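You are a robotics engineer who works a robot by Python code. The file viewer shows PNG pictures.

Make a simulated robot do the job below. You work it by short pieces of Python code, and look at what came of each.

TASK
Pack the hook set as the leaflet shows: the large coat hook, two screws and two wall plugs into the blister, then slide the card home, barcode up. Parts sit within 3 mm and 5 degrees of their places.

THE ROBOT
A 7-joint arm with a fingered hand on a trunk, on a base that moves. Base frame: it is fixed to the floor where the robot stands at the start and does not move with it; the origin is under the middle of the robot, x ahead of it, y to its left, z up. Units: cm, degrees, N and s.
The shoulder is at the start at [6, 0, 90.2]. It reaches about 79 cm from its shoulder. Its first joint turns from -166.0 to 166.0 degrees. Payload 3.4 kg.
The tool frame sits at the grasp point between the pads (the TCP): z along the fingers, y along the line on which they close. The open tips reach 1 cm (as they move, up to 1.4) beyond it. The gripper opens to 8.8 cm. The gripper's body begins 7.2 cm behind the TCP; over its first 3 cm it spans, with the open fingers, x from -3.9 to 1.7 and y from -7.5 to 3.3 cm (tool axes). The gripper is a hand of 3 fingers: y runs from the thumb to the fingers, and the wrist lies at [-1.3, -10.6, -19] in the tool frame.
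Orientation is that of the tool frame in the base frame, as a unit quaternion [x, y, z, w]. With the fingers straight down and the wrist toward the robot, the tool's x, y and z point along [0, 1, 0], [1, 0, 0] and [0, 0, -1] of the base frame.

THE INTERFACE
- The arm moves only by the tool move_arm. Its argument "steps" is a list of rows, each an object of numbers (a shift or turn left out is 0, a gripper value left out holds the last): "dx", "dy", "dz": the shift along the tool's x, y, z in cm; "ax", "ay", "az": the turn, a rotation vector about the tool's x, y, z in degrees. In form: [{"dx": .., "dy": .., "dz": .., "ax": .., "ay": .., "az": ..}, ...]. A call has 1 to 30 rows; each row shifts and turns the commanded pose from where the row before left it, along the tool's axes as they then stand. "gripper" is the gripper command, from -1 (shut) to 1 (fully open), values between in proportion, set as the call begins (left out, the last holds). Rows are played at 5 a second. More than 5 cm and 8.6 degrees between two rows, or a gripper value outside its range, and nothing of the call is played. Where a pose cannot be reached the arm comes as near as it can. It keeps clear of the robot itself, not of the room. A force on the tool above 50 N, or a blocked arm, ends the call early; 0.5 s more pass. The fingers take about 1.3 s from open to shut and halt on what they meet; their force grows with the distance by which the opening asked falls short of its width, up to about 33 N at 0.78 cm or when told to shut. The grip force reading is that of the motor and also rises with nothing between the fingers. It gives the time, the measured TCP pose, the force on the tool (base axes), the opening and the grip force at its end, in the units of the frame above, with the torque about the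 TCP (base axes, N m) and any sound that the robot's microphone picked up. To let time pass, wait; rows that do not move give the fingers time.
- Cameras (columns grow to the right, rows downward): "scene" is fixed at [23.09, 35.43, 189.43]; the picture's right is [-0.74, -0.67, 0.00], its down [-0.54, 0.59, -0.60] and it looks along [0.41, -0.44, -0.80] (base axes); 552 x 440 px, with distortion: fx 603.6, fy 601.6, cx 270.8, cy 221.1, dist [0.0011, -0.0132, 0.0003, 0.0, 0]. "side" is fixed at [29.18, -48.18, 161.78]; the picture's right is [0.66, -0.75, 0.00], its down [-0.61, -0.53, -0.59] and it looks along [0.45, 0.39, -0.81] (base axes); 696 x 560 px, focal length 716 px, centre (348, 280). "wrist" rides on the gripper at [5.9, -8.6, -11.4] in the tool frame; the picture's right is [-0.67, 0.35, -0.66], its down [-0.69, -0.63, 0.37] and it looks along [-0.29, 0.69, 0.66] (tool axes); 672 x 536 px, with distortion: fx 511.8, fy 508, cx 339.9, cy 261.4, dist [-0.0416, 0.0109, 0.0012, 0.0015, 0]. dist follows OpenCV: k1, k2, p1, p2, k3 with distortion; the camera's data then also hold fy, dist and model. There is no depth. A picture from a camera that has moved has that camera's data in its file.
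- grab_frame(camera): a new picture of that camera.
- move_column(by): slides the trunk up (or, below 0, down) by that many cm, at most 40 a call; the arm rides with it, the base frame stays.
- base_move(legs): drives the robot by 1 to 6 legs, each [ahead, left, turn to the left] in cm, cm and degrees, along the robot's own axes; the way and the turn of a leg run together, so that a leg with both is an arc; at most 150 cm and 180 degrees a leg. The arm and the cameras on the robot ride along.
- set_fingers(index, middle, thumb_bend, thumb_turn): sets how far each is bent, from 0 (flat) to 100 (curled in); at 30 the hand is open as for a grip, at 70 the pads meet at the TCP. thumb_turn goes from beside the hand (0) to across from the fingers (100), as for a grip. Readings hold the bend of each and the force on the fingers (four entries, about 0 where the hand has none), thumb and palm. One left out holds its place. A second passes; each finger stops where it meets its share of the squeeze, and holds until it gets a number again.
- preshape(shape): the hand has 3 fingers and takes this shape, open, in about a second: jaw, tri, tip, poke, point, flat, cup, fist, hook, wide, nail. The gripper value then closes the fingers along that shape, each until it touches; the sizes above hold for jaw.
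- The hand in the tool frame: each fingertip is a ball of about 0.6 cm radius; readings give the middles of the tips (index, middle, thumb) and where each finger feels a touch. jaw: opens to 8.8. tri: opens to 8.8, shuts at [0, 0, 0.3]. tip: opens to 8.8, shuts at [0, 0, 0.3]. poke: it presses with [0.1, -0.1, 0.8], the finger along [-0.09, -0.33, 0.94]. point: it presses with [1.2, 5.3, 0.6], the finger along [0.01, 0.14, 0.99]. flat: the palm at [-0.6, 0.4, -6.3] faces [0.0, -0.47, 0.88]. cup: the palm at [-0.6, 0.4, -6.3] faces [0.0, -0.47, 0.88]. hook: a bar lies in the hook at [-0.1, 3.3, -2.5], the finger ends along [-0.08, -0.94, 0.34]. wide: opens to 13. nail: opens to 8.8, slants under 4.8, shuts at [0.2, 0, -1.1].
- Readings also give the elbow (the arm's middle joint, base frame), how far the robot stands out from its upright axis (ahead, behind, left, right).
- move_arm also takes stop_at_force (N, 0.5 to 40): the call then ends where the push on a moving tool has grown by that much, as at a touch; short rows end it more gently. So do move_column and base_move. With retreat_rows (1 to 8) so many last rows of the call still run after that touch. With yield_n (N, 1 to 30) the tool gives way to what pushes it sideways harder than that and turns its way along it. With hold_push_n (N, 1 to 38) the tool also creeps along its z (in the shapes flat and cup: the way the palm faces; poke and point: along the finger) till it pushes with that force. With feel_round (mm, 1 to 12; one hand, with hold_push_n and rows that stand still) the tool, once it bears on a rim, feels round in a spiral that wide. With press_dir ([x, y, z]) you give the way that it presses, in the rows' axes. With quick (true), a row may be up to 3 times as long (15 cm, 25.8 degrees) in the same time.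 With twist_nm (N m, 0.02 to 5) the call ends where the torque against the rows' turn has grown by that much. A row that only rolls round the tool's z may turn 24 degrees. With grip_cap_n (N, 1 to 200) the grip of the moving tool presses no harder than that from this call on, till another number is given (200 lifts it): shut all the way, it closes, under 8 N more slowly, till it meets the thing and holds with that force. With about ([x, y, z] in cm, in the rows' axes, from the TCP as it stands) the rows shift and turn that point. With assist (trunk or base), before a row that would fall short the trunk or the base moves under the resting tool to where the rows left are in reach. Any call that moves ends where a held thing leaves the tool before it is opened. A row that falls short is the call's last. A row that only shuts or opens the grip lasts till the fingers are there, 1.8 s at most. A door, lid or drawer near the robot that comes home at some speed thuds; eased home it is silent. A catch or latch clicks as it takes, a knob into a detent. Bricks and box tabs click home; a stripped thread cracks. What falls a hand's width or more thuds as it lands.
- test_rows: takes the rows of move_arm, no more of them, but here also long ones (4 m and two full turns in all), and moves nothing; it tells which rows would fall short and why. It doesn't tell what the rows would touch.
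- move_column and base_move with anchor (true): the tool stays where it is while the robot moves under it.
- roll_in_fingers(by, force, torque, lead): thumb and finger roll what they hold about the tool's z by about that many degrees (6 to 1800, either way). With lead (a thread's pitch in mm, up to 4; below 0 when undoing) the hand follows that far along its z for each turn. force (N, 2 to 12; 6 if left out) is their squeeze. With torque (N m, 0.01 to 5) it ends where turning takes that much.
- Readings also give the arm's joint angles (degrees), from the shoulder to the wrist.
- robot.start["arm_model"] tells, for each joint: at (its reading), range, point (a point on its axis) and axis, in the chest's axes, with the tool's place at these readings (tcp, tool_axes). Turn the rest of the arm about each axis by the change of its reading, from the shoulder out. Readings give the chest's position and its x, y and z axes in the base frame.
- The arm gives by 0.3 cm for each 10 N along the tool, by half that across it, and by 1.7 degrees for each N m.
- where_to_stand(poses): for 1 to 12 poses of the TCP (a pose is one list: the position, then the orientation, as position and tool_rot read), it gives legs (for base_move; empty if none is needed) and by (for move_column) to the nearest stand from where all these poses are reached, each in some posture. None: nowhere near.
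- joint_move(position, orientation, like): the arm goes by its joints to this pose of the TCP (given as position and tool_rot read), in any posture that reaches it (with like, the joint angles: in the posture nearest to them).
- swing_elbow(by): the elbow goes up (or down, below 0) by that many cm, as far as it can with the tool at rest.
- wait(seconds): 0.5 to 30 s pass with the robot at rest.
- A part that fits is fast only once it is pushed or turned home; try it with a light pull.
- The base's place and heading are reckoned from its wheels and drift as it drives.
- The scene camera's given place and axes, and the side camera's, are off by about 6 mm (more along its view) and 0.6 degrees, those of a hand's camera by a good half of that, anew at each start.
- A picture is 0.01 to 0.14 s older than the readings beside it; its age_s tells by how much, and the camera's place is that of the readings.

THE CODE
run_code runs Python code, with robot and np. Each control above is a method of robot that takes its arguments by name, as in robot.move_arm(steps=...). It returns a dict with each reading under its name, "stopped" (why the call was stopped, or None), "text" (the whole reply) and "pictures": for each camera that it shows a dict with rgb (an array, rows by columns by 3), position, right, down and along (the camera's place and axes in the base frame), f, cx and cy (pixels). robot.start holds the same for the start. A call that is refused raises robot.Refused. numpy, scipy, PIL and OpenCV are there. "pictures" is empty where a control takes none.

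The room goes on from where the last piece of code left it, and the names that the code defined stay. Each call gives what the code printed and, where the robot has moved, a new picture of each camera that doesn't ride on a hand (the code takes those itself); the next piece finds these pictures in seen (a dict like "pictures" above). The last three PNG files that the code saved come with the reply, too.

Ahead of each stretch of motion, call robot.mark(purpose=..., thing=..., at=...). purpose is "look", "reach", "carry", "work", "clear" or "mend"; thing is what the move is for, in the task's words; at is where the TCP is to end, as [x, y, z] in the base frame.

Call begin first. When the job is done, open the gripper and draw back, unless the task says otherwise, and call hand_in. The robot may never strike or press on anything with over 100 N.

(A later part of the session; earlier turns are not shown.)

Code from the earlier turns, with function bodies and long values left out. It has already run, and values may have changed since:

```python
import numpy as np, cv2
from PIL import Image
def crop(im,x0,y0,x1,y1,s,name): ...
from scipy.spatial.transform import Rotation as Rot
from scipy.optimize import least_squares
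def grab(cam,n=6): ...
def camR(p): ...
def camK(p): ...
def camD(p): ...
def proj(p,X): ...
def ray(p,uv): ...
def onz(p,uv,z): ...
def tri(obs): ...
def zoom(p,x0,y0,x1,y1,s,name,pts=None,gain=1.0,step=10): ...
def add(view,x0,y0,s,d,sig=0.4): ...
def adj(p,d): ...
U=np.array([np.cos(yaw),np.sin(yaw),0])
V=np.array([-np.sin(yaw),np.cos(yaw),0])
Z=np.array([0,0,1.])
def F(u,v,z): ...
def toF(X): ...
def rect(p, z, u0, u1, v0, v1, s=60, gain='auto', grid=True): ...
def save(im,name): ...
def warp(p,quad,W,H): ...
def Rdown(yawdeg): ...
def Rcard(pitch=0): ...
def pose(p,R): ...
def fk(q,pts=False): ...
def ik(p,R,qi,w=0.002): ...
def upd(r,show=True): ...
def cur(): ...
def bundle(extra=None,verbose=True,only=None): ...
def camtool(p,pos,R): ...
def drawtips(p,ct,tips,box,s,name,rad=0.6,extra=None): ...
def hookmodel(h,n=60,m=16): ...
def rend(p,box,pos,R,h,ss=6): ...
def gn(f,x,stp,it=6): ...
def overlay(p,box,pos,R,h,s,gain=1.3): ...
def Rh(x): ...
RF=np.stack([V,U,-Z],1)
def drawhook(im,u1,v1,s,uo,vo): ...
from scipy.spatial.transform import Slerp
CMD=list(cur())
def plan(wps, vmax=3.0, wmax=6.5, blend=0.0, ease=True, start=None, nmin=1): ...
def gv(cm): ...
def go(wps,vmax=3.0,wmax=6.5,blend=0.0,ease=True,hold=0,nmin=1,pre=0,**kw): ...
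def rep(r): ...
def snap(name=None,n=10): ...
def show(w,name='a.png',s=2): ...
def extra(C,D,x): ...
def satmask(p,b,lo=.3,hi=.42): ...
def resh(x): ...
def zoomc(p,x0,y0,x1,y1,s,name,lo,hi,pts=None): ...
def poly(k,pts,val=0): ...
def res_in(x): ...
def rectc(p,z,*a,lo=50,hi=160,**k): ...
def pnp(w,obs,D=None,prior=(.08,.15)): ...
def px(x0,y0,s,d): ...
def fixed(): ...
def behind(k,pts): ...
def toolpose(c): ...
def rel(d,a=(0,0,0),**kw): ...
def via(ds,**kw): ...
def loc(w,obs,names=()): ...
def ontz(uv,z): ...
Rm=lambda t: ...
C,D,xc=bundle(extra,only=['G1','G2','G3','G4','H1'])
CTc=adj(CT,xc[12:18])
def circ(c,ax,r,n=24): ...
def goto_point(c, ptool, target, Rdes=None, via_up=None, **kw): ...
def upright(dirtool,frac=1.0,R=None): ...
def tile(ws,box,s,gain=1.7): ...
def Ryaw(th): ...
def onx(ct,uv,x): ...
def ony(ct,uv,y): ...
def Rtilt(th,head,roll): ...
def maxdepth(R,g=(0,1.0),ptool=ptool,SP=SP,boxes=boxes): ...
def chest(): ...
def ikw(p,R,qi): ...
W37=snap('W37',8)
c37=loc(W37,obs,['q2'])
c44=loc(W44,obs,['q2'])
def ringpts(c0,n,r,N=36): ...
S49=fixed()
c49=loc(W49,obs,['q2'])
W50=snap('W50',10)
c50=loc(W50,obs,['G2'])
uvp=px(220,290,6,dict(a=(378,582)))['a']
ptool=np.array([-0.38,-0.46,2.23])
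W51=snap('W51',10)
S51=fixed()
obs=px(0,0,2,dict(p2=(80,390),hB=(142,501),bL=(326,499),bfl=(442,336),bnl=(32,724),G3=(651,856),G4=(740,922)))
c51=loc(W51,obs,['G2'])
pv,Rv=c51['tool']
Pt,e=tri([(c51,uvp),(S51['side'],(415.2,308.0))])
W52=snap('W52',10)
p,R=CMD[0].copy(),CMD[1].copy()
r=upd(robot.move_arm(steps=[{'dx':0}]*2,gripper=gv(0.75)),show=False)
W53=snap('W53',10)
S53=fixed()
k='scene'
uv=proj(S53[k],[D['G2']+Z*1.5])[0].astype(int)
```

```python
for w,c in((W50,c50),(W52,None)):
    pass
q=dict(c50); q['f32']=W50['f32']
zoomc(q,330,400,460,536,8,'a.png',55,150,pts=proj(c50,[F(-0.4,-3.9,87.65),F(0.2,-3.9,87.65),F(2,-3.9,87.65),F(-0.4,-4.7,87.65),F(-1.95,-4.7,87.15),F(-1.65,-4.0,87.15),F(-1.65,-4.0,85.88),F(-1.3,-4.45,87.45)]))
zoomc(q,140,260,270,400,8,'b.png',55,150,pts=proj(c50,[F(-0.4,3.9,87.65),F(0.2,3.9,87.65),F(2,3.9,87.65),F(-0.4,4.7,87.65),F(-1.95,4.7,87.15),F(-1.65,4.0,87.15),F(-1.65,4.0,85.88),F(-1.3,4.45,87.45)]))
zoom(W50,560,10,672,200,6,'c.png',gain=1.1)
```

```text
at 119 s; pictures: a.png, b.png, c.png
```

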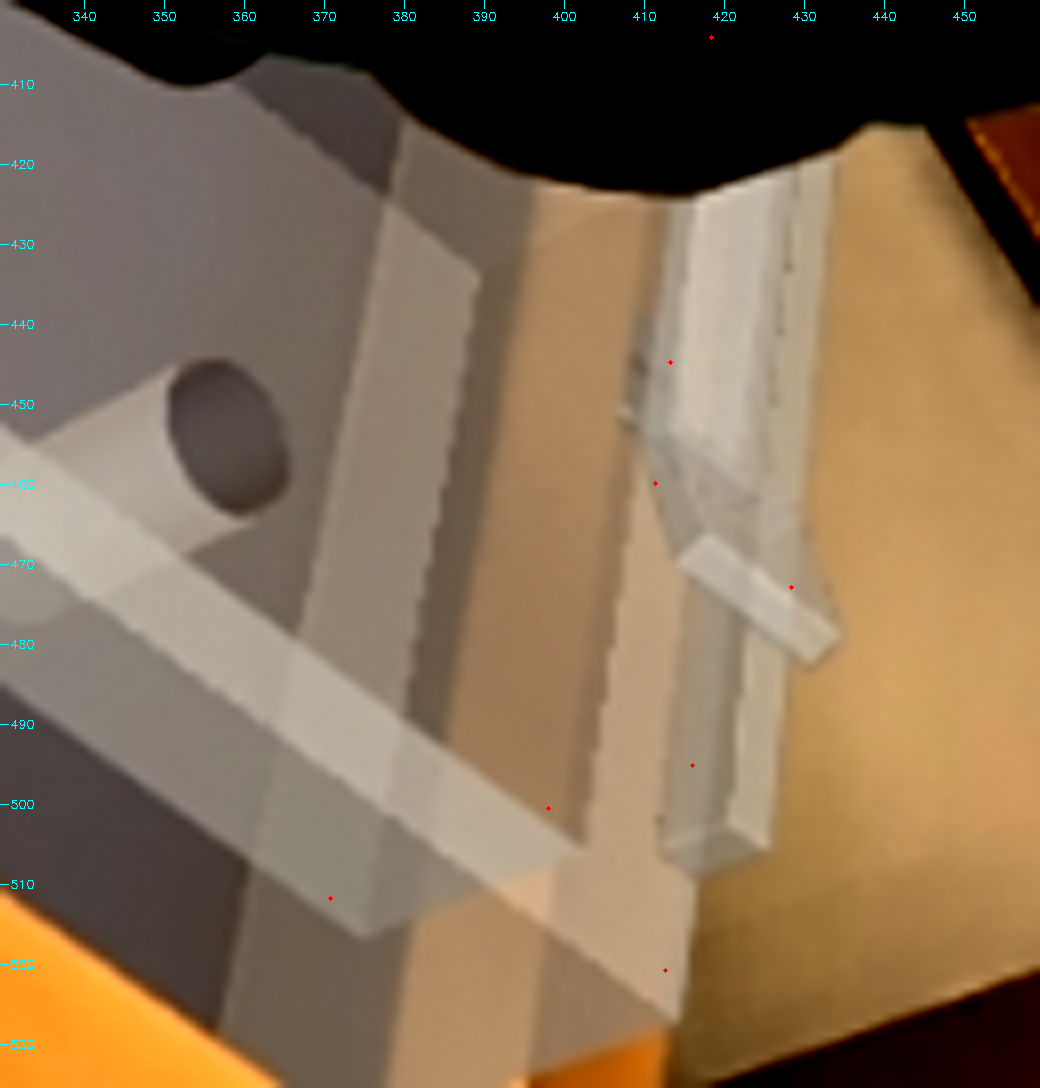

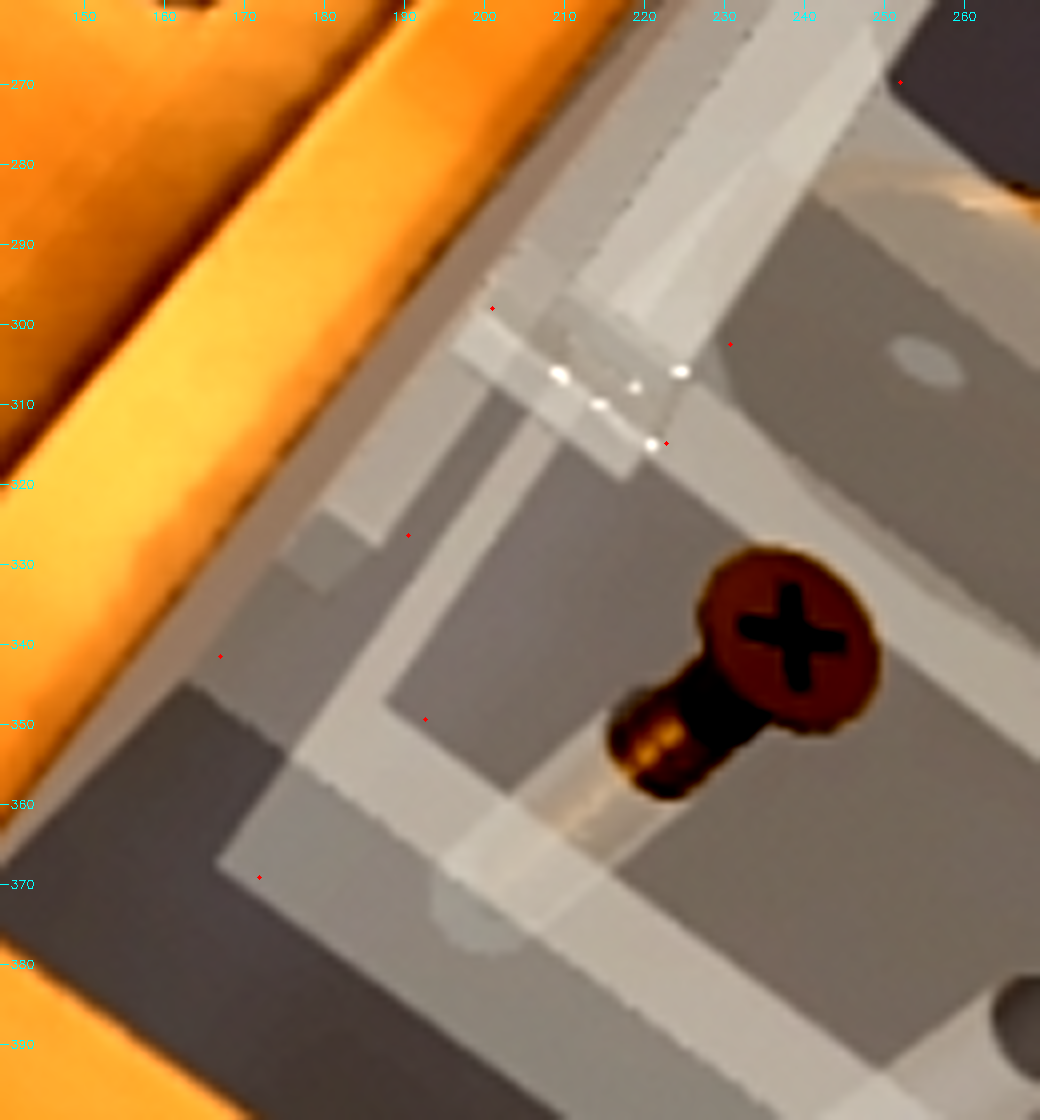

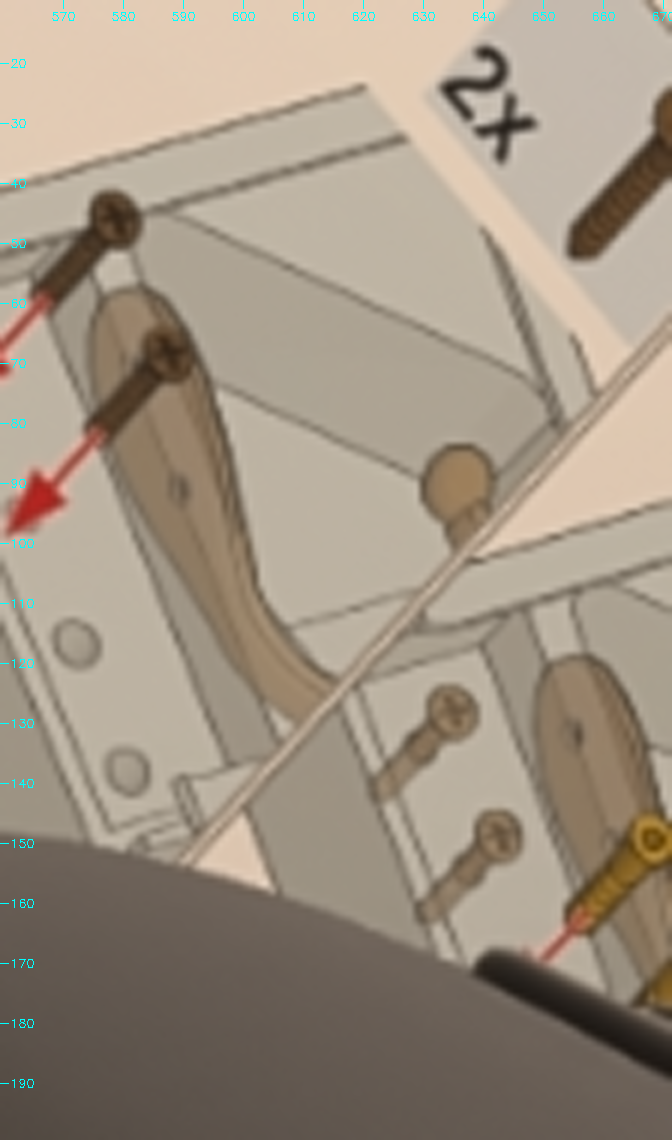

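```python
Rr=px(330,400,8,dict(rt=(586,850),rf=(366,937),ot=(680,1021),lti=(707,535),lto=(840,635),lbi=(678,565),lbo=(815,665),gti=(727,820),gto=(769,848),gbi=(661,850)))
Ll=px(140,260,8,dict(rt=(384,706),rf=(217,863),ot=(188,682),lti=(651,445),lto=(480,310),lbi=(625,481),lbo=(452,347),gti=(378,547),gto=(326,510),gbi=(325,594)))
BL={}
for k in Rr:
    f=lambda x:np.r_[proj(c50,[F(x[0],-x[1]-0.01,x[2])])[0]-Rr[k],proj(c50,[F(x[0],x[1]-0.01,x[2])])[0]-Ll[k]]
    s=least_squares(f,[-1,4,87]); BL[k]=s.x; print(k,s.x.round(2),s.fun.round(1))
for k,uv in px(330,400,8,dict(rail_in=(622,425),floorback=(479,275))).items():
    for z in(85.88,87.3,87.4): print(k,z,toF(onz(c50,uv,z)).round(2))
for k,uv in px(0,0,2,dict(G3=(630,844),G4=(717,910))).items(): print(k,toF(onz(c50,uv,85.88)).round(2))
zoomc(q,295,405,375,475,13,'a.png',60,130,pts=list(proj(c50,[D['G3']+0.33*(np.cos(a)*U+np.sin(a)*V) for a in np.linspace(0,6.28,16)]))+list(proj(c50,[D['G4']+0.33*(np.cos(a)*U+np.sin(a)*V) for a in np.linspace(0,6.28,16)])))
zoom(W37,160,335,280,485,8,'b.png',gain=1.5)
```

```text
rt [-1.75  4.16 87.2 ] [-0.   0.1  0.  -0. ]
rf [-1.73  4.17 85.92] [-0.   0.1  0.  -0.1]
ot [-2.14  4.75 87.19] [-0.1  0.1  0.1 -0.1]
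lti [-0.67  3.99 87.88] [ 0. -0. -0.  0.]
lto [-0.66  4.76 87.88] [ 0.1 -0.1 -0.1  0.1]
lbi [-0.77  3.98 87.75] [ 0.1 -0.1 -0.1  0.1]
lbo [-0.77  4.75 87.76] [ 0. -0. -0.  0.]
gti [-1.52  4.54 87.57] [-0.  0.  0. -0.]
gto [-1.53  4.75 87.59] [-0.2  0.2  0.2 -0.2]
gbi [-1.52  4.55 87.2 ] [ 0.1 -0.1 -0.1  0.1]
rail_in 85.88 [ 1.45 -5.18 85.88]
rail_in 87.3 [ 8.00e-02 -3.98e+00  8.73e+01]
rail_in 87.4 [-2.00e-02 -3.89e+00  8.74e+01]
floorback 85.88 [ 1.66 -4.19 85.88]
floorback 87.3 [ 0.27 -3.1  87.3 ]
floorback 87.4 [ 0.17 -3.02 87.4 ]
G3 [-2.000e-02 -9.900e-01  8.588e+01]
G4 [-5.000e-02 -3.010e+00  8.588e+01]
at 119 s; pictures: a.png, b.png
```

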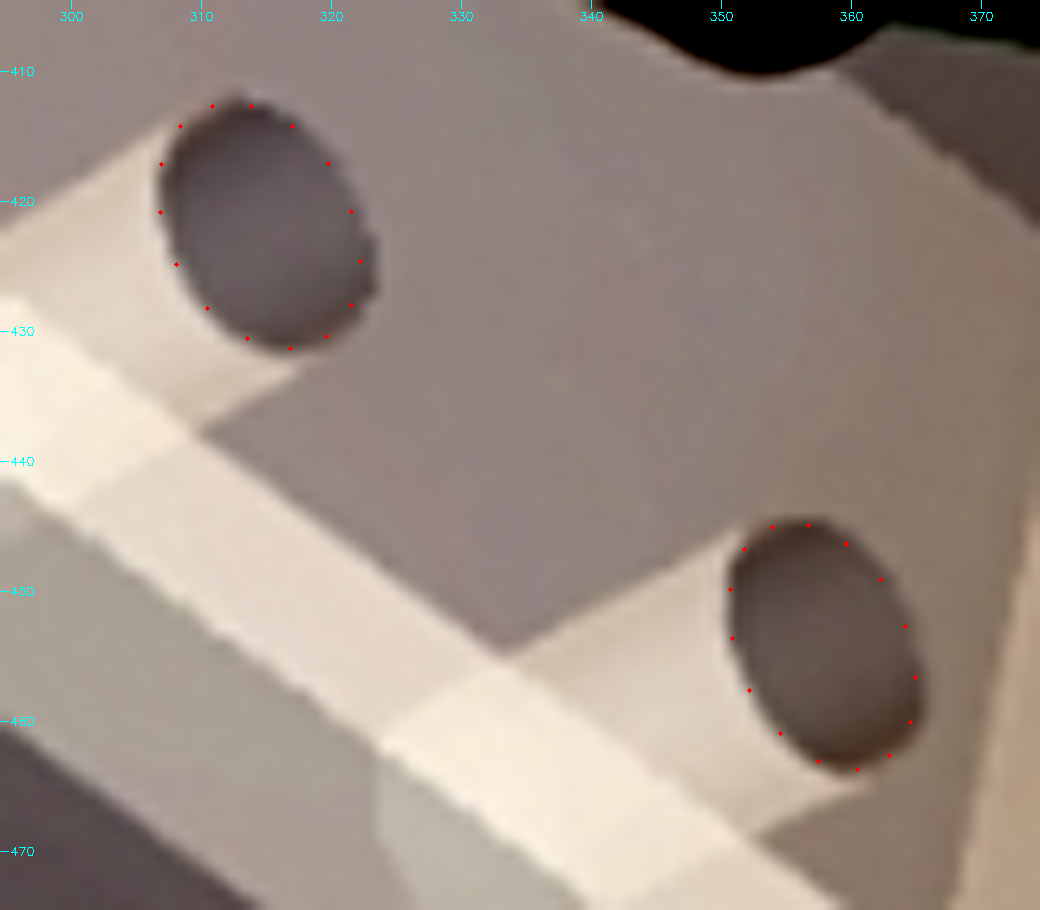

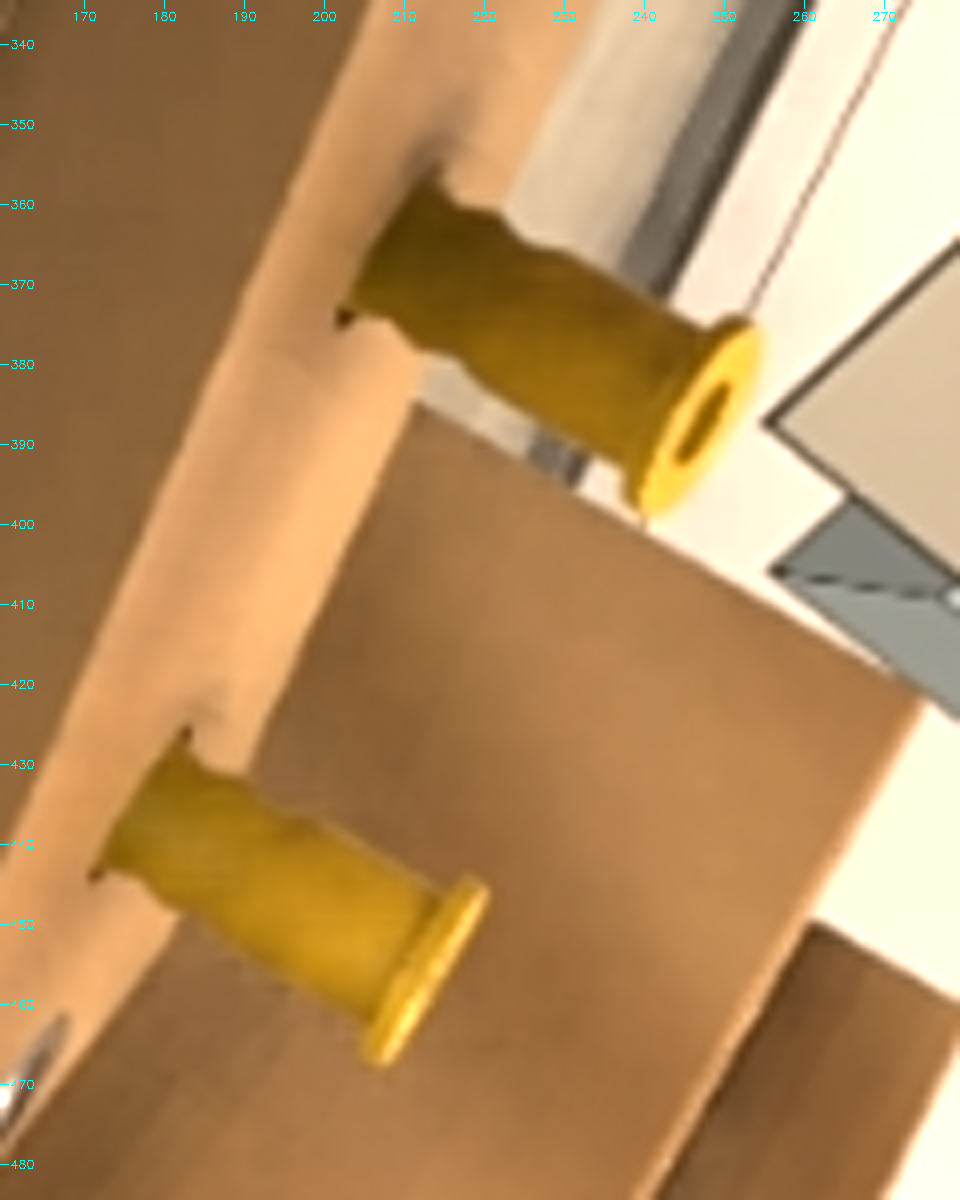

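```python
g=lambda X,Y:(X/2-.5,Y/2-.5)
P1t,e=tri([(c49,g(650,845)),(c44,g(692,845)),(c37,g(497,774)),(S49['side'],(357.2,250.4))]); print(toF(P1t).round(2),e)
H1=F(3.06,14.35,81.62)
robot.mark(purpose='reach',thing='first wall plug',at=[float(x) for x in F(2.75,14.45,82.75).round(2)])
p,R=CMD[0].copy(),CMD[1].copy()
r=go([(p+Z*1.2+U*0.1,R)],vmax=0.6,ease=False)
hov=(P1t*0.5+0.5*(H1+Z*1.36))-U*0.22+Z*1.3
sl=Slerp([0,1],Rot.from_matrix([R,RF]))
wps=[(F(0.4,2.2,89.9),sl(0.15).as_matrix()),(F(1.4,7.5,89.9),sl(0.55).as_matrix()),(hov+Z*2.2-V*0.6,RF),(hov,RF)]
r=go(wps,vmax=2.4,wmax=6,blend=1.0,gripper=gv(1.7))
W54=snap('W54',10); show(W54,'a.png',2)
S54=fixed()
ims=[]
for k in S54:
    uv=proj(S54[k],[F(0,0,86.3)])[0].astype(int)
    zoom(S54[k],uv[0]-28,uv[1]-25,uv[0]+28,uv[1]+25,12,'t.png',gain=1.6,pts=proj(S54[k],[D['G1']+Z*0.97,D['G2']+Z*0.97]),step=10); ims.append(np.array(Image.open('t.png')))
save(np.hstack(ims),'t.png')
```

```text
[ 2.8  14.6  82.99] [array([0.1, 0. ]), array([-0.1, -0.5]), array([-0.1,  0.3]), array([-0.,  0.])]
stopped None t 119.9 pos [ 72.38 -20.09  88.95] F [8.000e-02 1.030e+00 8.895e+01] err [ 0.08 -0.04  0.14] [ 0.02  0.01 -0.16]
{'wrist_force': [-0.3, 0.2, 0.2], 'torque': [0.03, 0.01, 0.0], 'finger_gap': 0.62, 'grasp_force': 0.1, 'shape': 'tri', 'bend': [66.0, 67.0, 68.0, 100.0], 'finger forces': [0.0, 0.1, 0.0, 0.1, 0.0, 0.1], 'fingertips': [[0.73, 1.05, 0.38], [-0.76, 0.96, 0.32], [-0.08, -1.02, 0.35]], 'joint angles': [36.5, 26.4, 10.3, 82.6, 32.8, 31.7, -43.4], 'elbow': [30.88, -8.16, 112.12], "joints allow a turn about the tool's z of": [100.0, -60.0], 'chest position': [12.75, -0.0, 90.27]}
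stopped None t 122.2 pos [76.55 -7.05 84.33] F [ 2.89 14.43 84.33] err [ 0.17 -0.07  0.05] [ 0.15 -0.33 -0.59]
{'wrist_force': [0.6, 0.1, 0.0], 'torque': [0.0, -0.02, -0.03], 'finger_gap': 1.57, 'grasp_force': 0.1, 'shape': 'tri', 'bend': [62.0, 62.0, 63.0, 100.0], 'finger forces': [0.1, 0.0, 0.0, 0.0, 0.0, 0.0], 'fingertips': [[0.71, 1.4, 0.42], [-0.86, 1.39, 0.32], [-0.03, -1.49, 0.24]], 'joint angles': [6.0, 32.9, -4.0, 76.1, 6.6, 33.9, -6.5], 'elbow': [35.71, -2.01, 110.18], "joints allow a turn about the tool's z of": [80.0, -60.0], 'chest position': [12.77, 0.02, 90.27]}
at 122 s; pictures: scene, side, a.png, t.png
```

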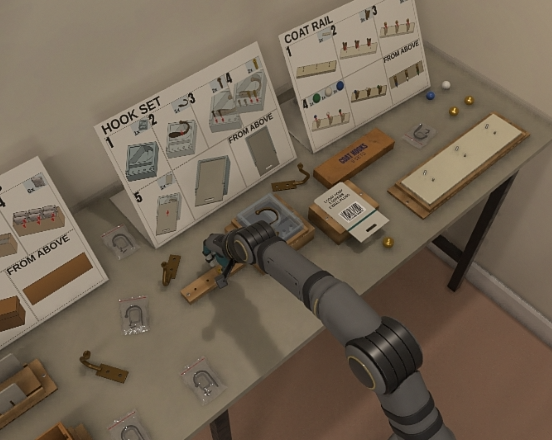

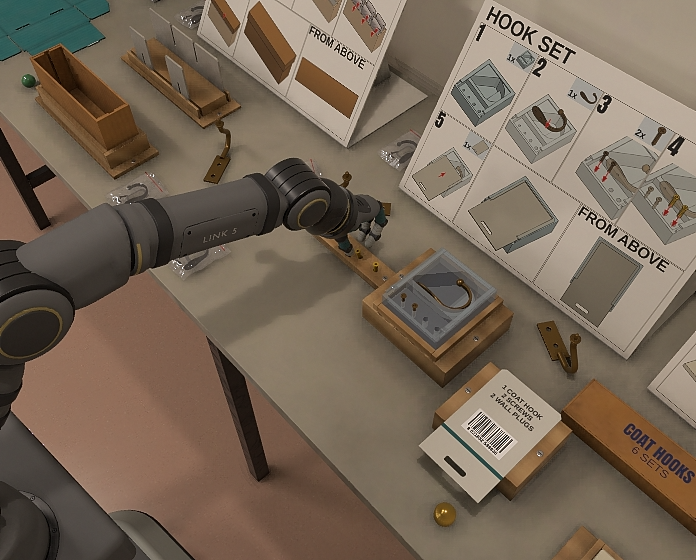

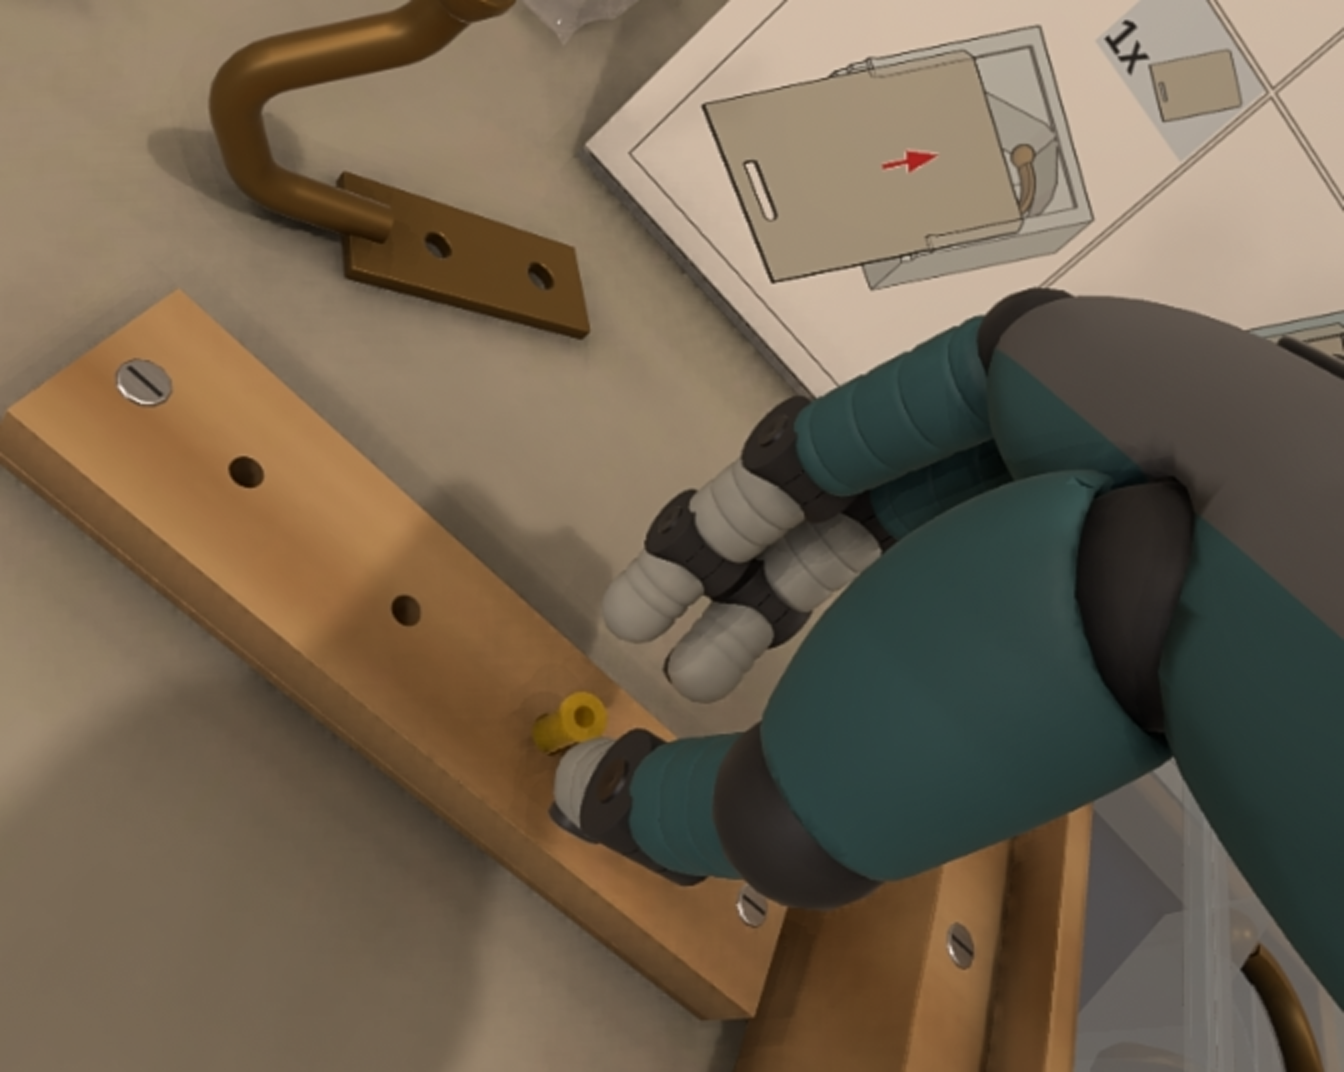

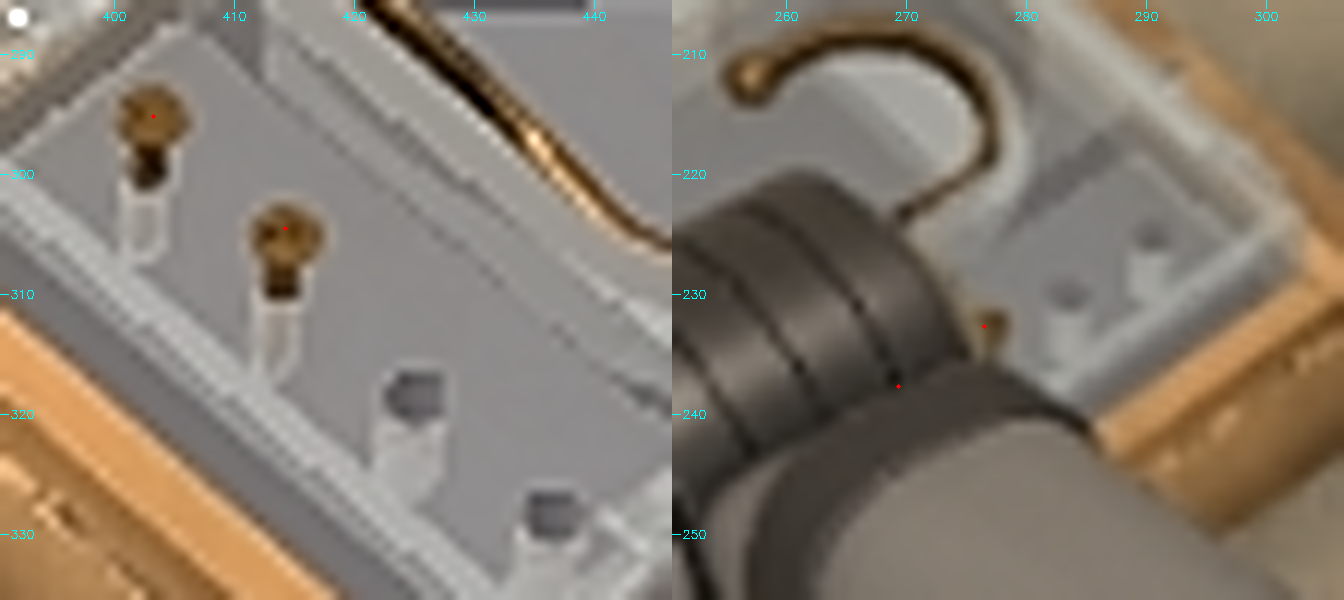

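```python
obs=px(0,0,2,dict(hA=(143,382),hfl=(178,290),hnl=(6,410),q1=(246,471),q2=(405,609),hB=(752,908),bL=(960,945),hnr=(754,1016)))
c54=loc(W54,obs); pv,Rv=c54['tool']
print('top',toF(onz(c54,g(584,715),82.99)).round(2),(Rv.T@(P1t-pv)).round(2),(Rv.T@(H1-pv)).round(2))
zoom(W54,250,270,390,420,6,'b.png',gain=1.4,pts=list(proj(CTc,W54['tips']))+list(proj(c54,[P1t,H1])))
```

```text
pnp [-0.01 -0.    0.05 -0.08  0.1  -0.07] [ 0.3 -0.2  0.2 -0.5 -0.   0.1 -0.5  0.4  0.2  0.4 -1.2 -2.7 -0.1 -0.2
  0.2  0.7]
vision tool [ 2.74 14.42 84.49] [-0.26  0.36  0.45] read [ 2.89 14.43 84.33]
top [ 2.83 14.58 82.99] [0.17 0.05 1.51] [-0.09  0.3   2.87]
at 122 s; pictures: b.png
```

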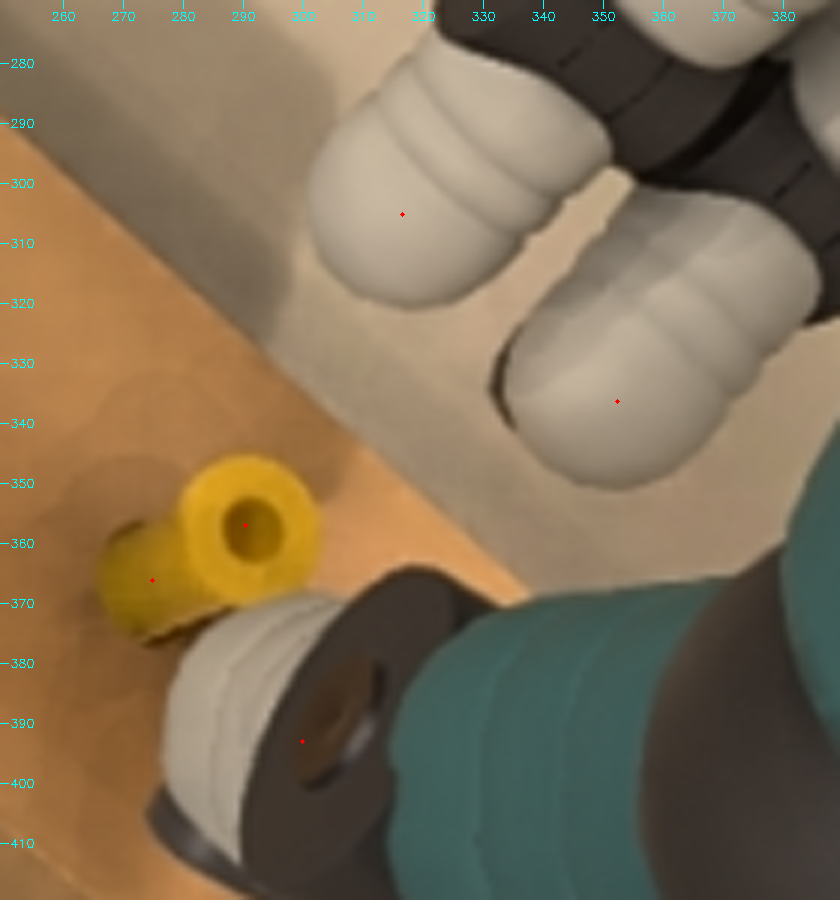

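```python
p,R=CMD[0].copy(),CMD[1].copy()
r=go([(p+R@np.array([-0.03,0.05,1.72]),R)],vmax=0.5,stop_at_force=3,grip_cap_n=1.5)
r=upd(robot.set_fingers(index=70,middle=70,thumb_bend=70),show=False); rep(r)
W55=snap('W55',8); show(W55,'a.png',2); zoom(W55,250,270,390,420,6,'b.png',gain=1.5)
S55=fixed()
k='side'; uv=proj(S55[k],[H1+Z])[0].astype(int)
zoom(S55[k],uv[0]-20,uv[1]-22,uv[0]+20,uv[1]+18,22,k+'.png',gain=1.7,pts=proj(S55[k],[H1,H1+Z*1.36]),step=5)
```

```text
stopped None t 123.7 pos [76.52 -7.06 82.72] F [ 2.86 14.42 82.72] err [ 0.09 -0.04  0.16] [ 0.23 -0.26 -0.42]
{'wrist_force': [-0.2, -0.4, 0.1], 'torque': [0.02, 0.03, -0.01], 'finger_gap': 1.57, 'grasp_force': 0.1, 'shape': 'tri', 'bend': [62.0, 62.0, 63.0, 100.0], 'finger forces': [0.1, 0.0, 0.0, 0.0, 0.0, 0.0], 'fingertips': [[0.71, 1.4, 0.42], [-0.86, 1.39, 0.32], [-0.03, -1.49, 0.24]], 'joint angles': [6.2, 33.9, -3.7, 77.7, 6.9, 31.3, -6.8], 'elbow': [36.14, -2.05, 109.71], "joints allow a turn about the tool's z of": [80.0, -60.0], 'chest position': [12.76, 0.02, 90.27]}
stopped None t 124.8 pos [76.51 -7.04 82.7 ] F [ 2.85 14.43 82.7 ] err [ 0.08 -0.02  0.14] [ 0.23 -0.26 -0.42]
{'wrist_force': [0.0, -0.1, 0.8], 'mean force': [-0.09, -0.04, 0.07], 'torque': [-0.01, -0.03, 0.05], 'finger_gap': 1.22, 'grasp_force': 0.1, 'shape': 'fingers', 'bend': [64.0, 64.0, 64.0, 100.0], 'finger forces': [0.0, 0.1, 0.0, 0.1, 0.0, 0.0], 'fingertips': [[0.55, 1.19, 0.36], [-0.84, 1.18, 0.33], [0.03, -1.34, 0.35]], 'joint angles': [6.1, 33.9, -3.7, 77.8, 6.9, 31.3, -6.8], 'elbow': [36.14, -2.05, 109.71], 'chest position': [12.76, 0.02, 90.27]}
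at 125 s; pictures: scene, side, a.png, b.png, side.png
```

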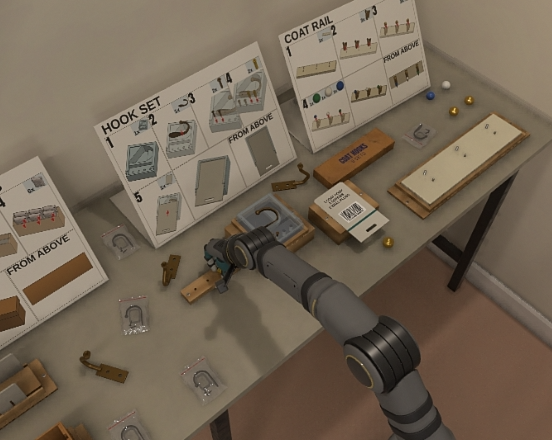

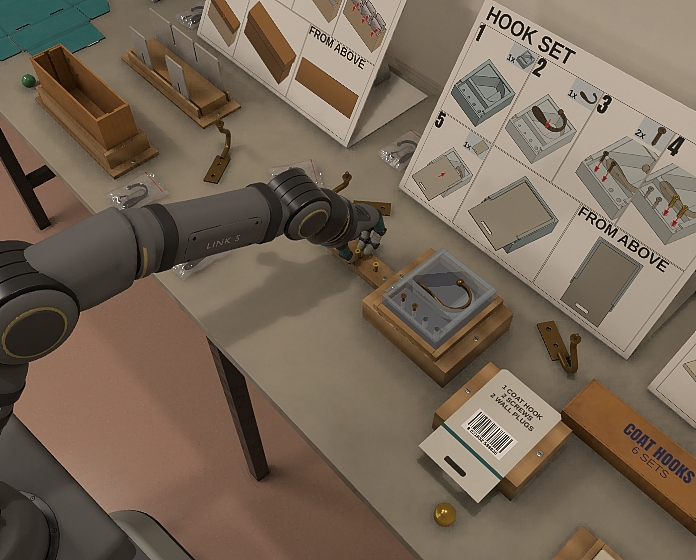

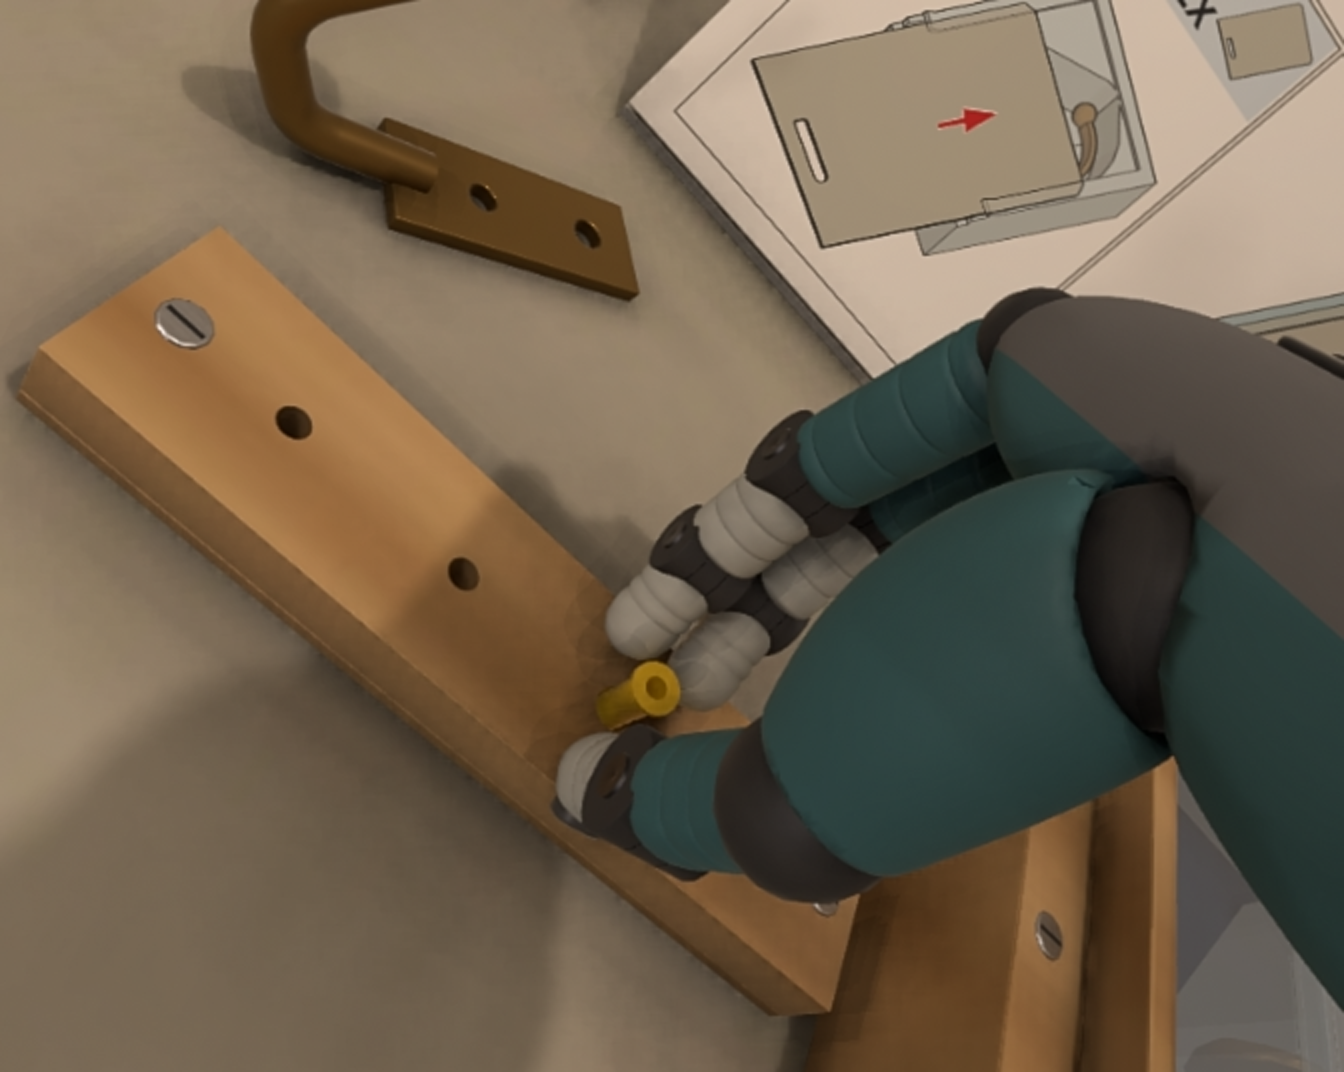

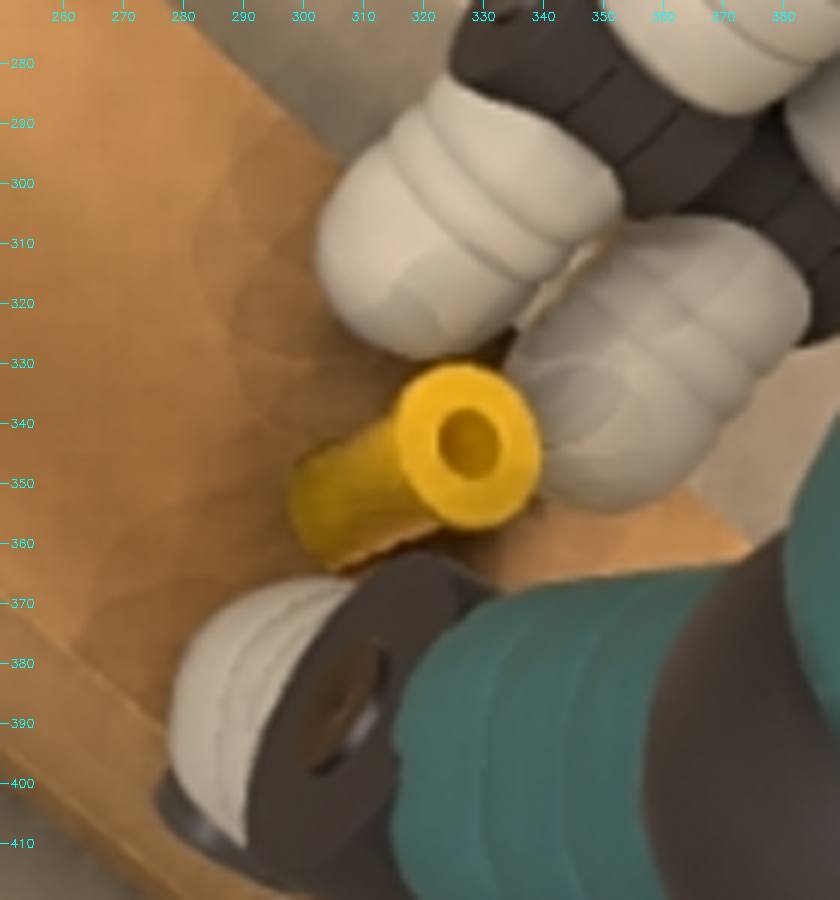

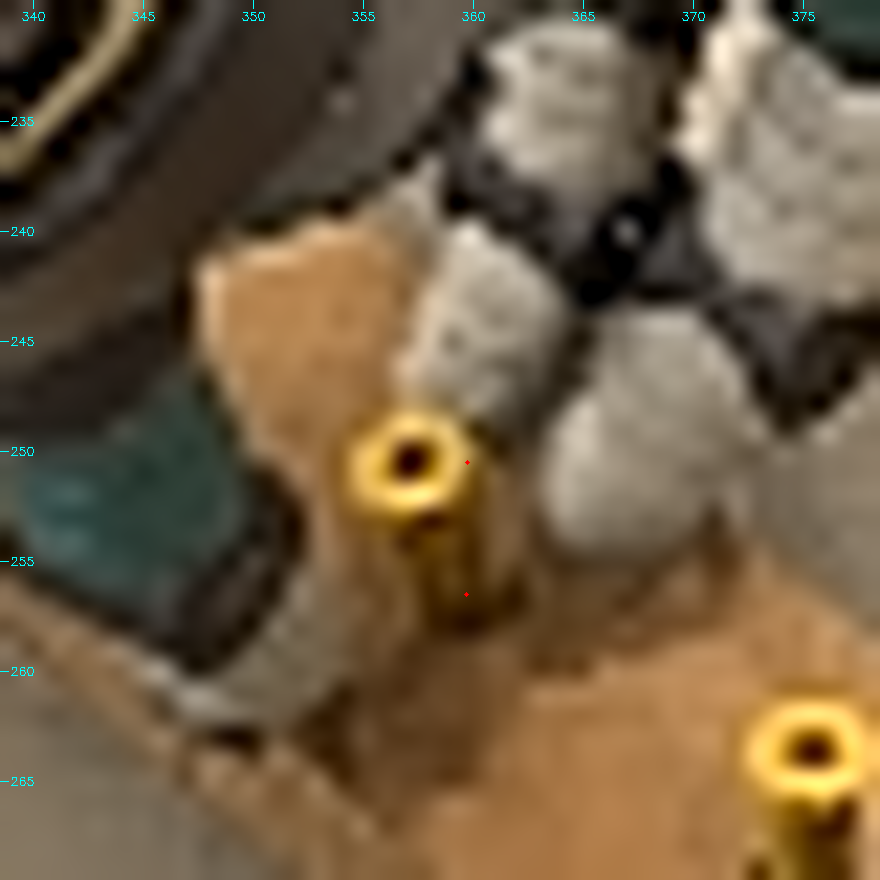

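```python
r=robot.grab_frame(camera='wrist'); print(r['text'][:900])
W55b=snap(None,4); zoom(W55b,250,270,390,420,6,'b.png',gain=1.5)
```

```text
taken
at 125 s; pictures: b.png
```

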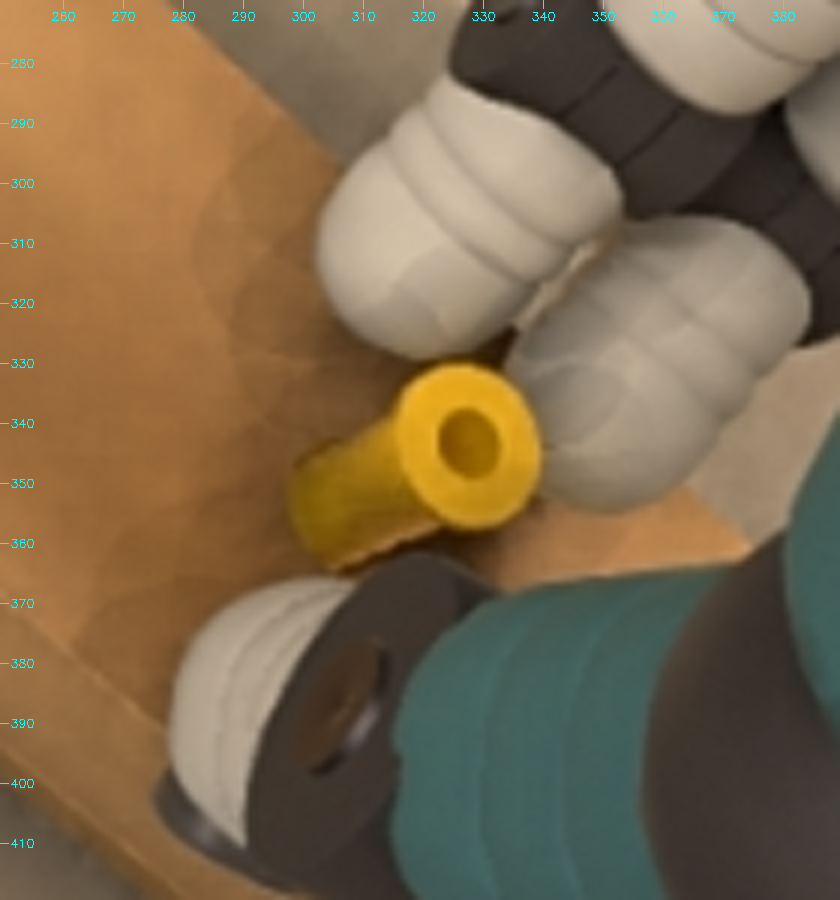

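```python
r=upd(robot.move_arm(steps=[{'dx':0}]*2,gripper=gv(0.12),grip_cap_n=3),show=False); rep(r)
W56=snap('W56',8); zoom(W56,250,270,390,420,6,'b.png',gain=1.5)
S56=fixed()
k='side'; uv=proj(S56[k],[H1+Z])[0].astype(int)
zoom(S56[k],uv[0]-20,uv[1]-22,uv[0]+20,uv[1]+18,22,k+'.png',gain=1.7,pts=proj(S56[k],[H1,H1+Z*1.36]),step=5)
```

```text
stopped None t 126.1 pos [76.51 -7.09 82.7 ] F [ 2.85 14.38 82.7 ] err [ 0.08 -0.07  0.14] [ 0.22 -0.42 -0.59]
{'wrist_force': [0.3, -1.3, 1.0], 'mean force': [0.12, -0.27, 0.06], 'torque': [-0.03, 0.01, -0.03], 'finger_gap': 0.0, 'grasp_force': 3.2, 'shape': 'tri', 'bend': [71.0, 70.0, 70.0, 100.0], 'finger forces': [2.6, 4.7, 0.0, 0.1, 3.5, 0.0], 'fingertips': [[0.73, 0.01, 0.36], [-0.71, 0.39, 0.42], [0.02, -0.38, 0.32]], 'touch': [[0.3, 0.26, 0.02], [-0.38, 0.45, 0.29], [0.03, 0.04, 0.13]], 'joint angles': [6.1, 33.9, -3.7, 77.8, 6.9, 31.3, -6.8], 'elbow': [36.14, -2.05, 109.71], "joints allow a turn about the tool's z of": [80.0, -60.0], 'chest position': [12.76, 0.01, 90.27]}
at 126 s; pictures: scene, side, b.png, side.png
```

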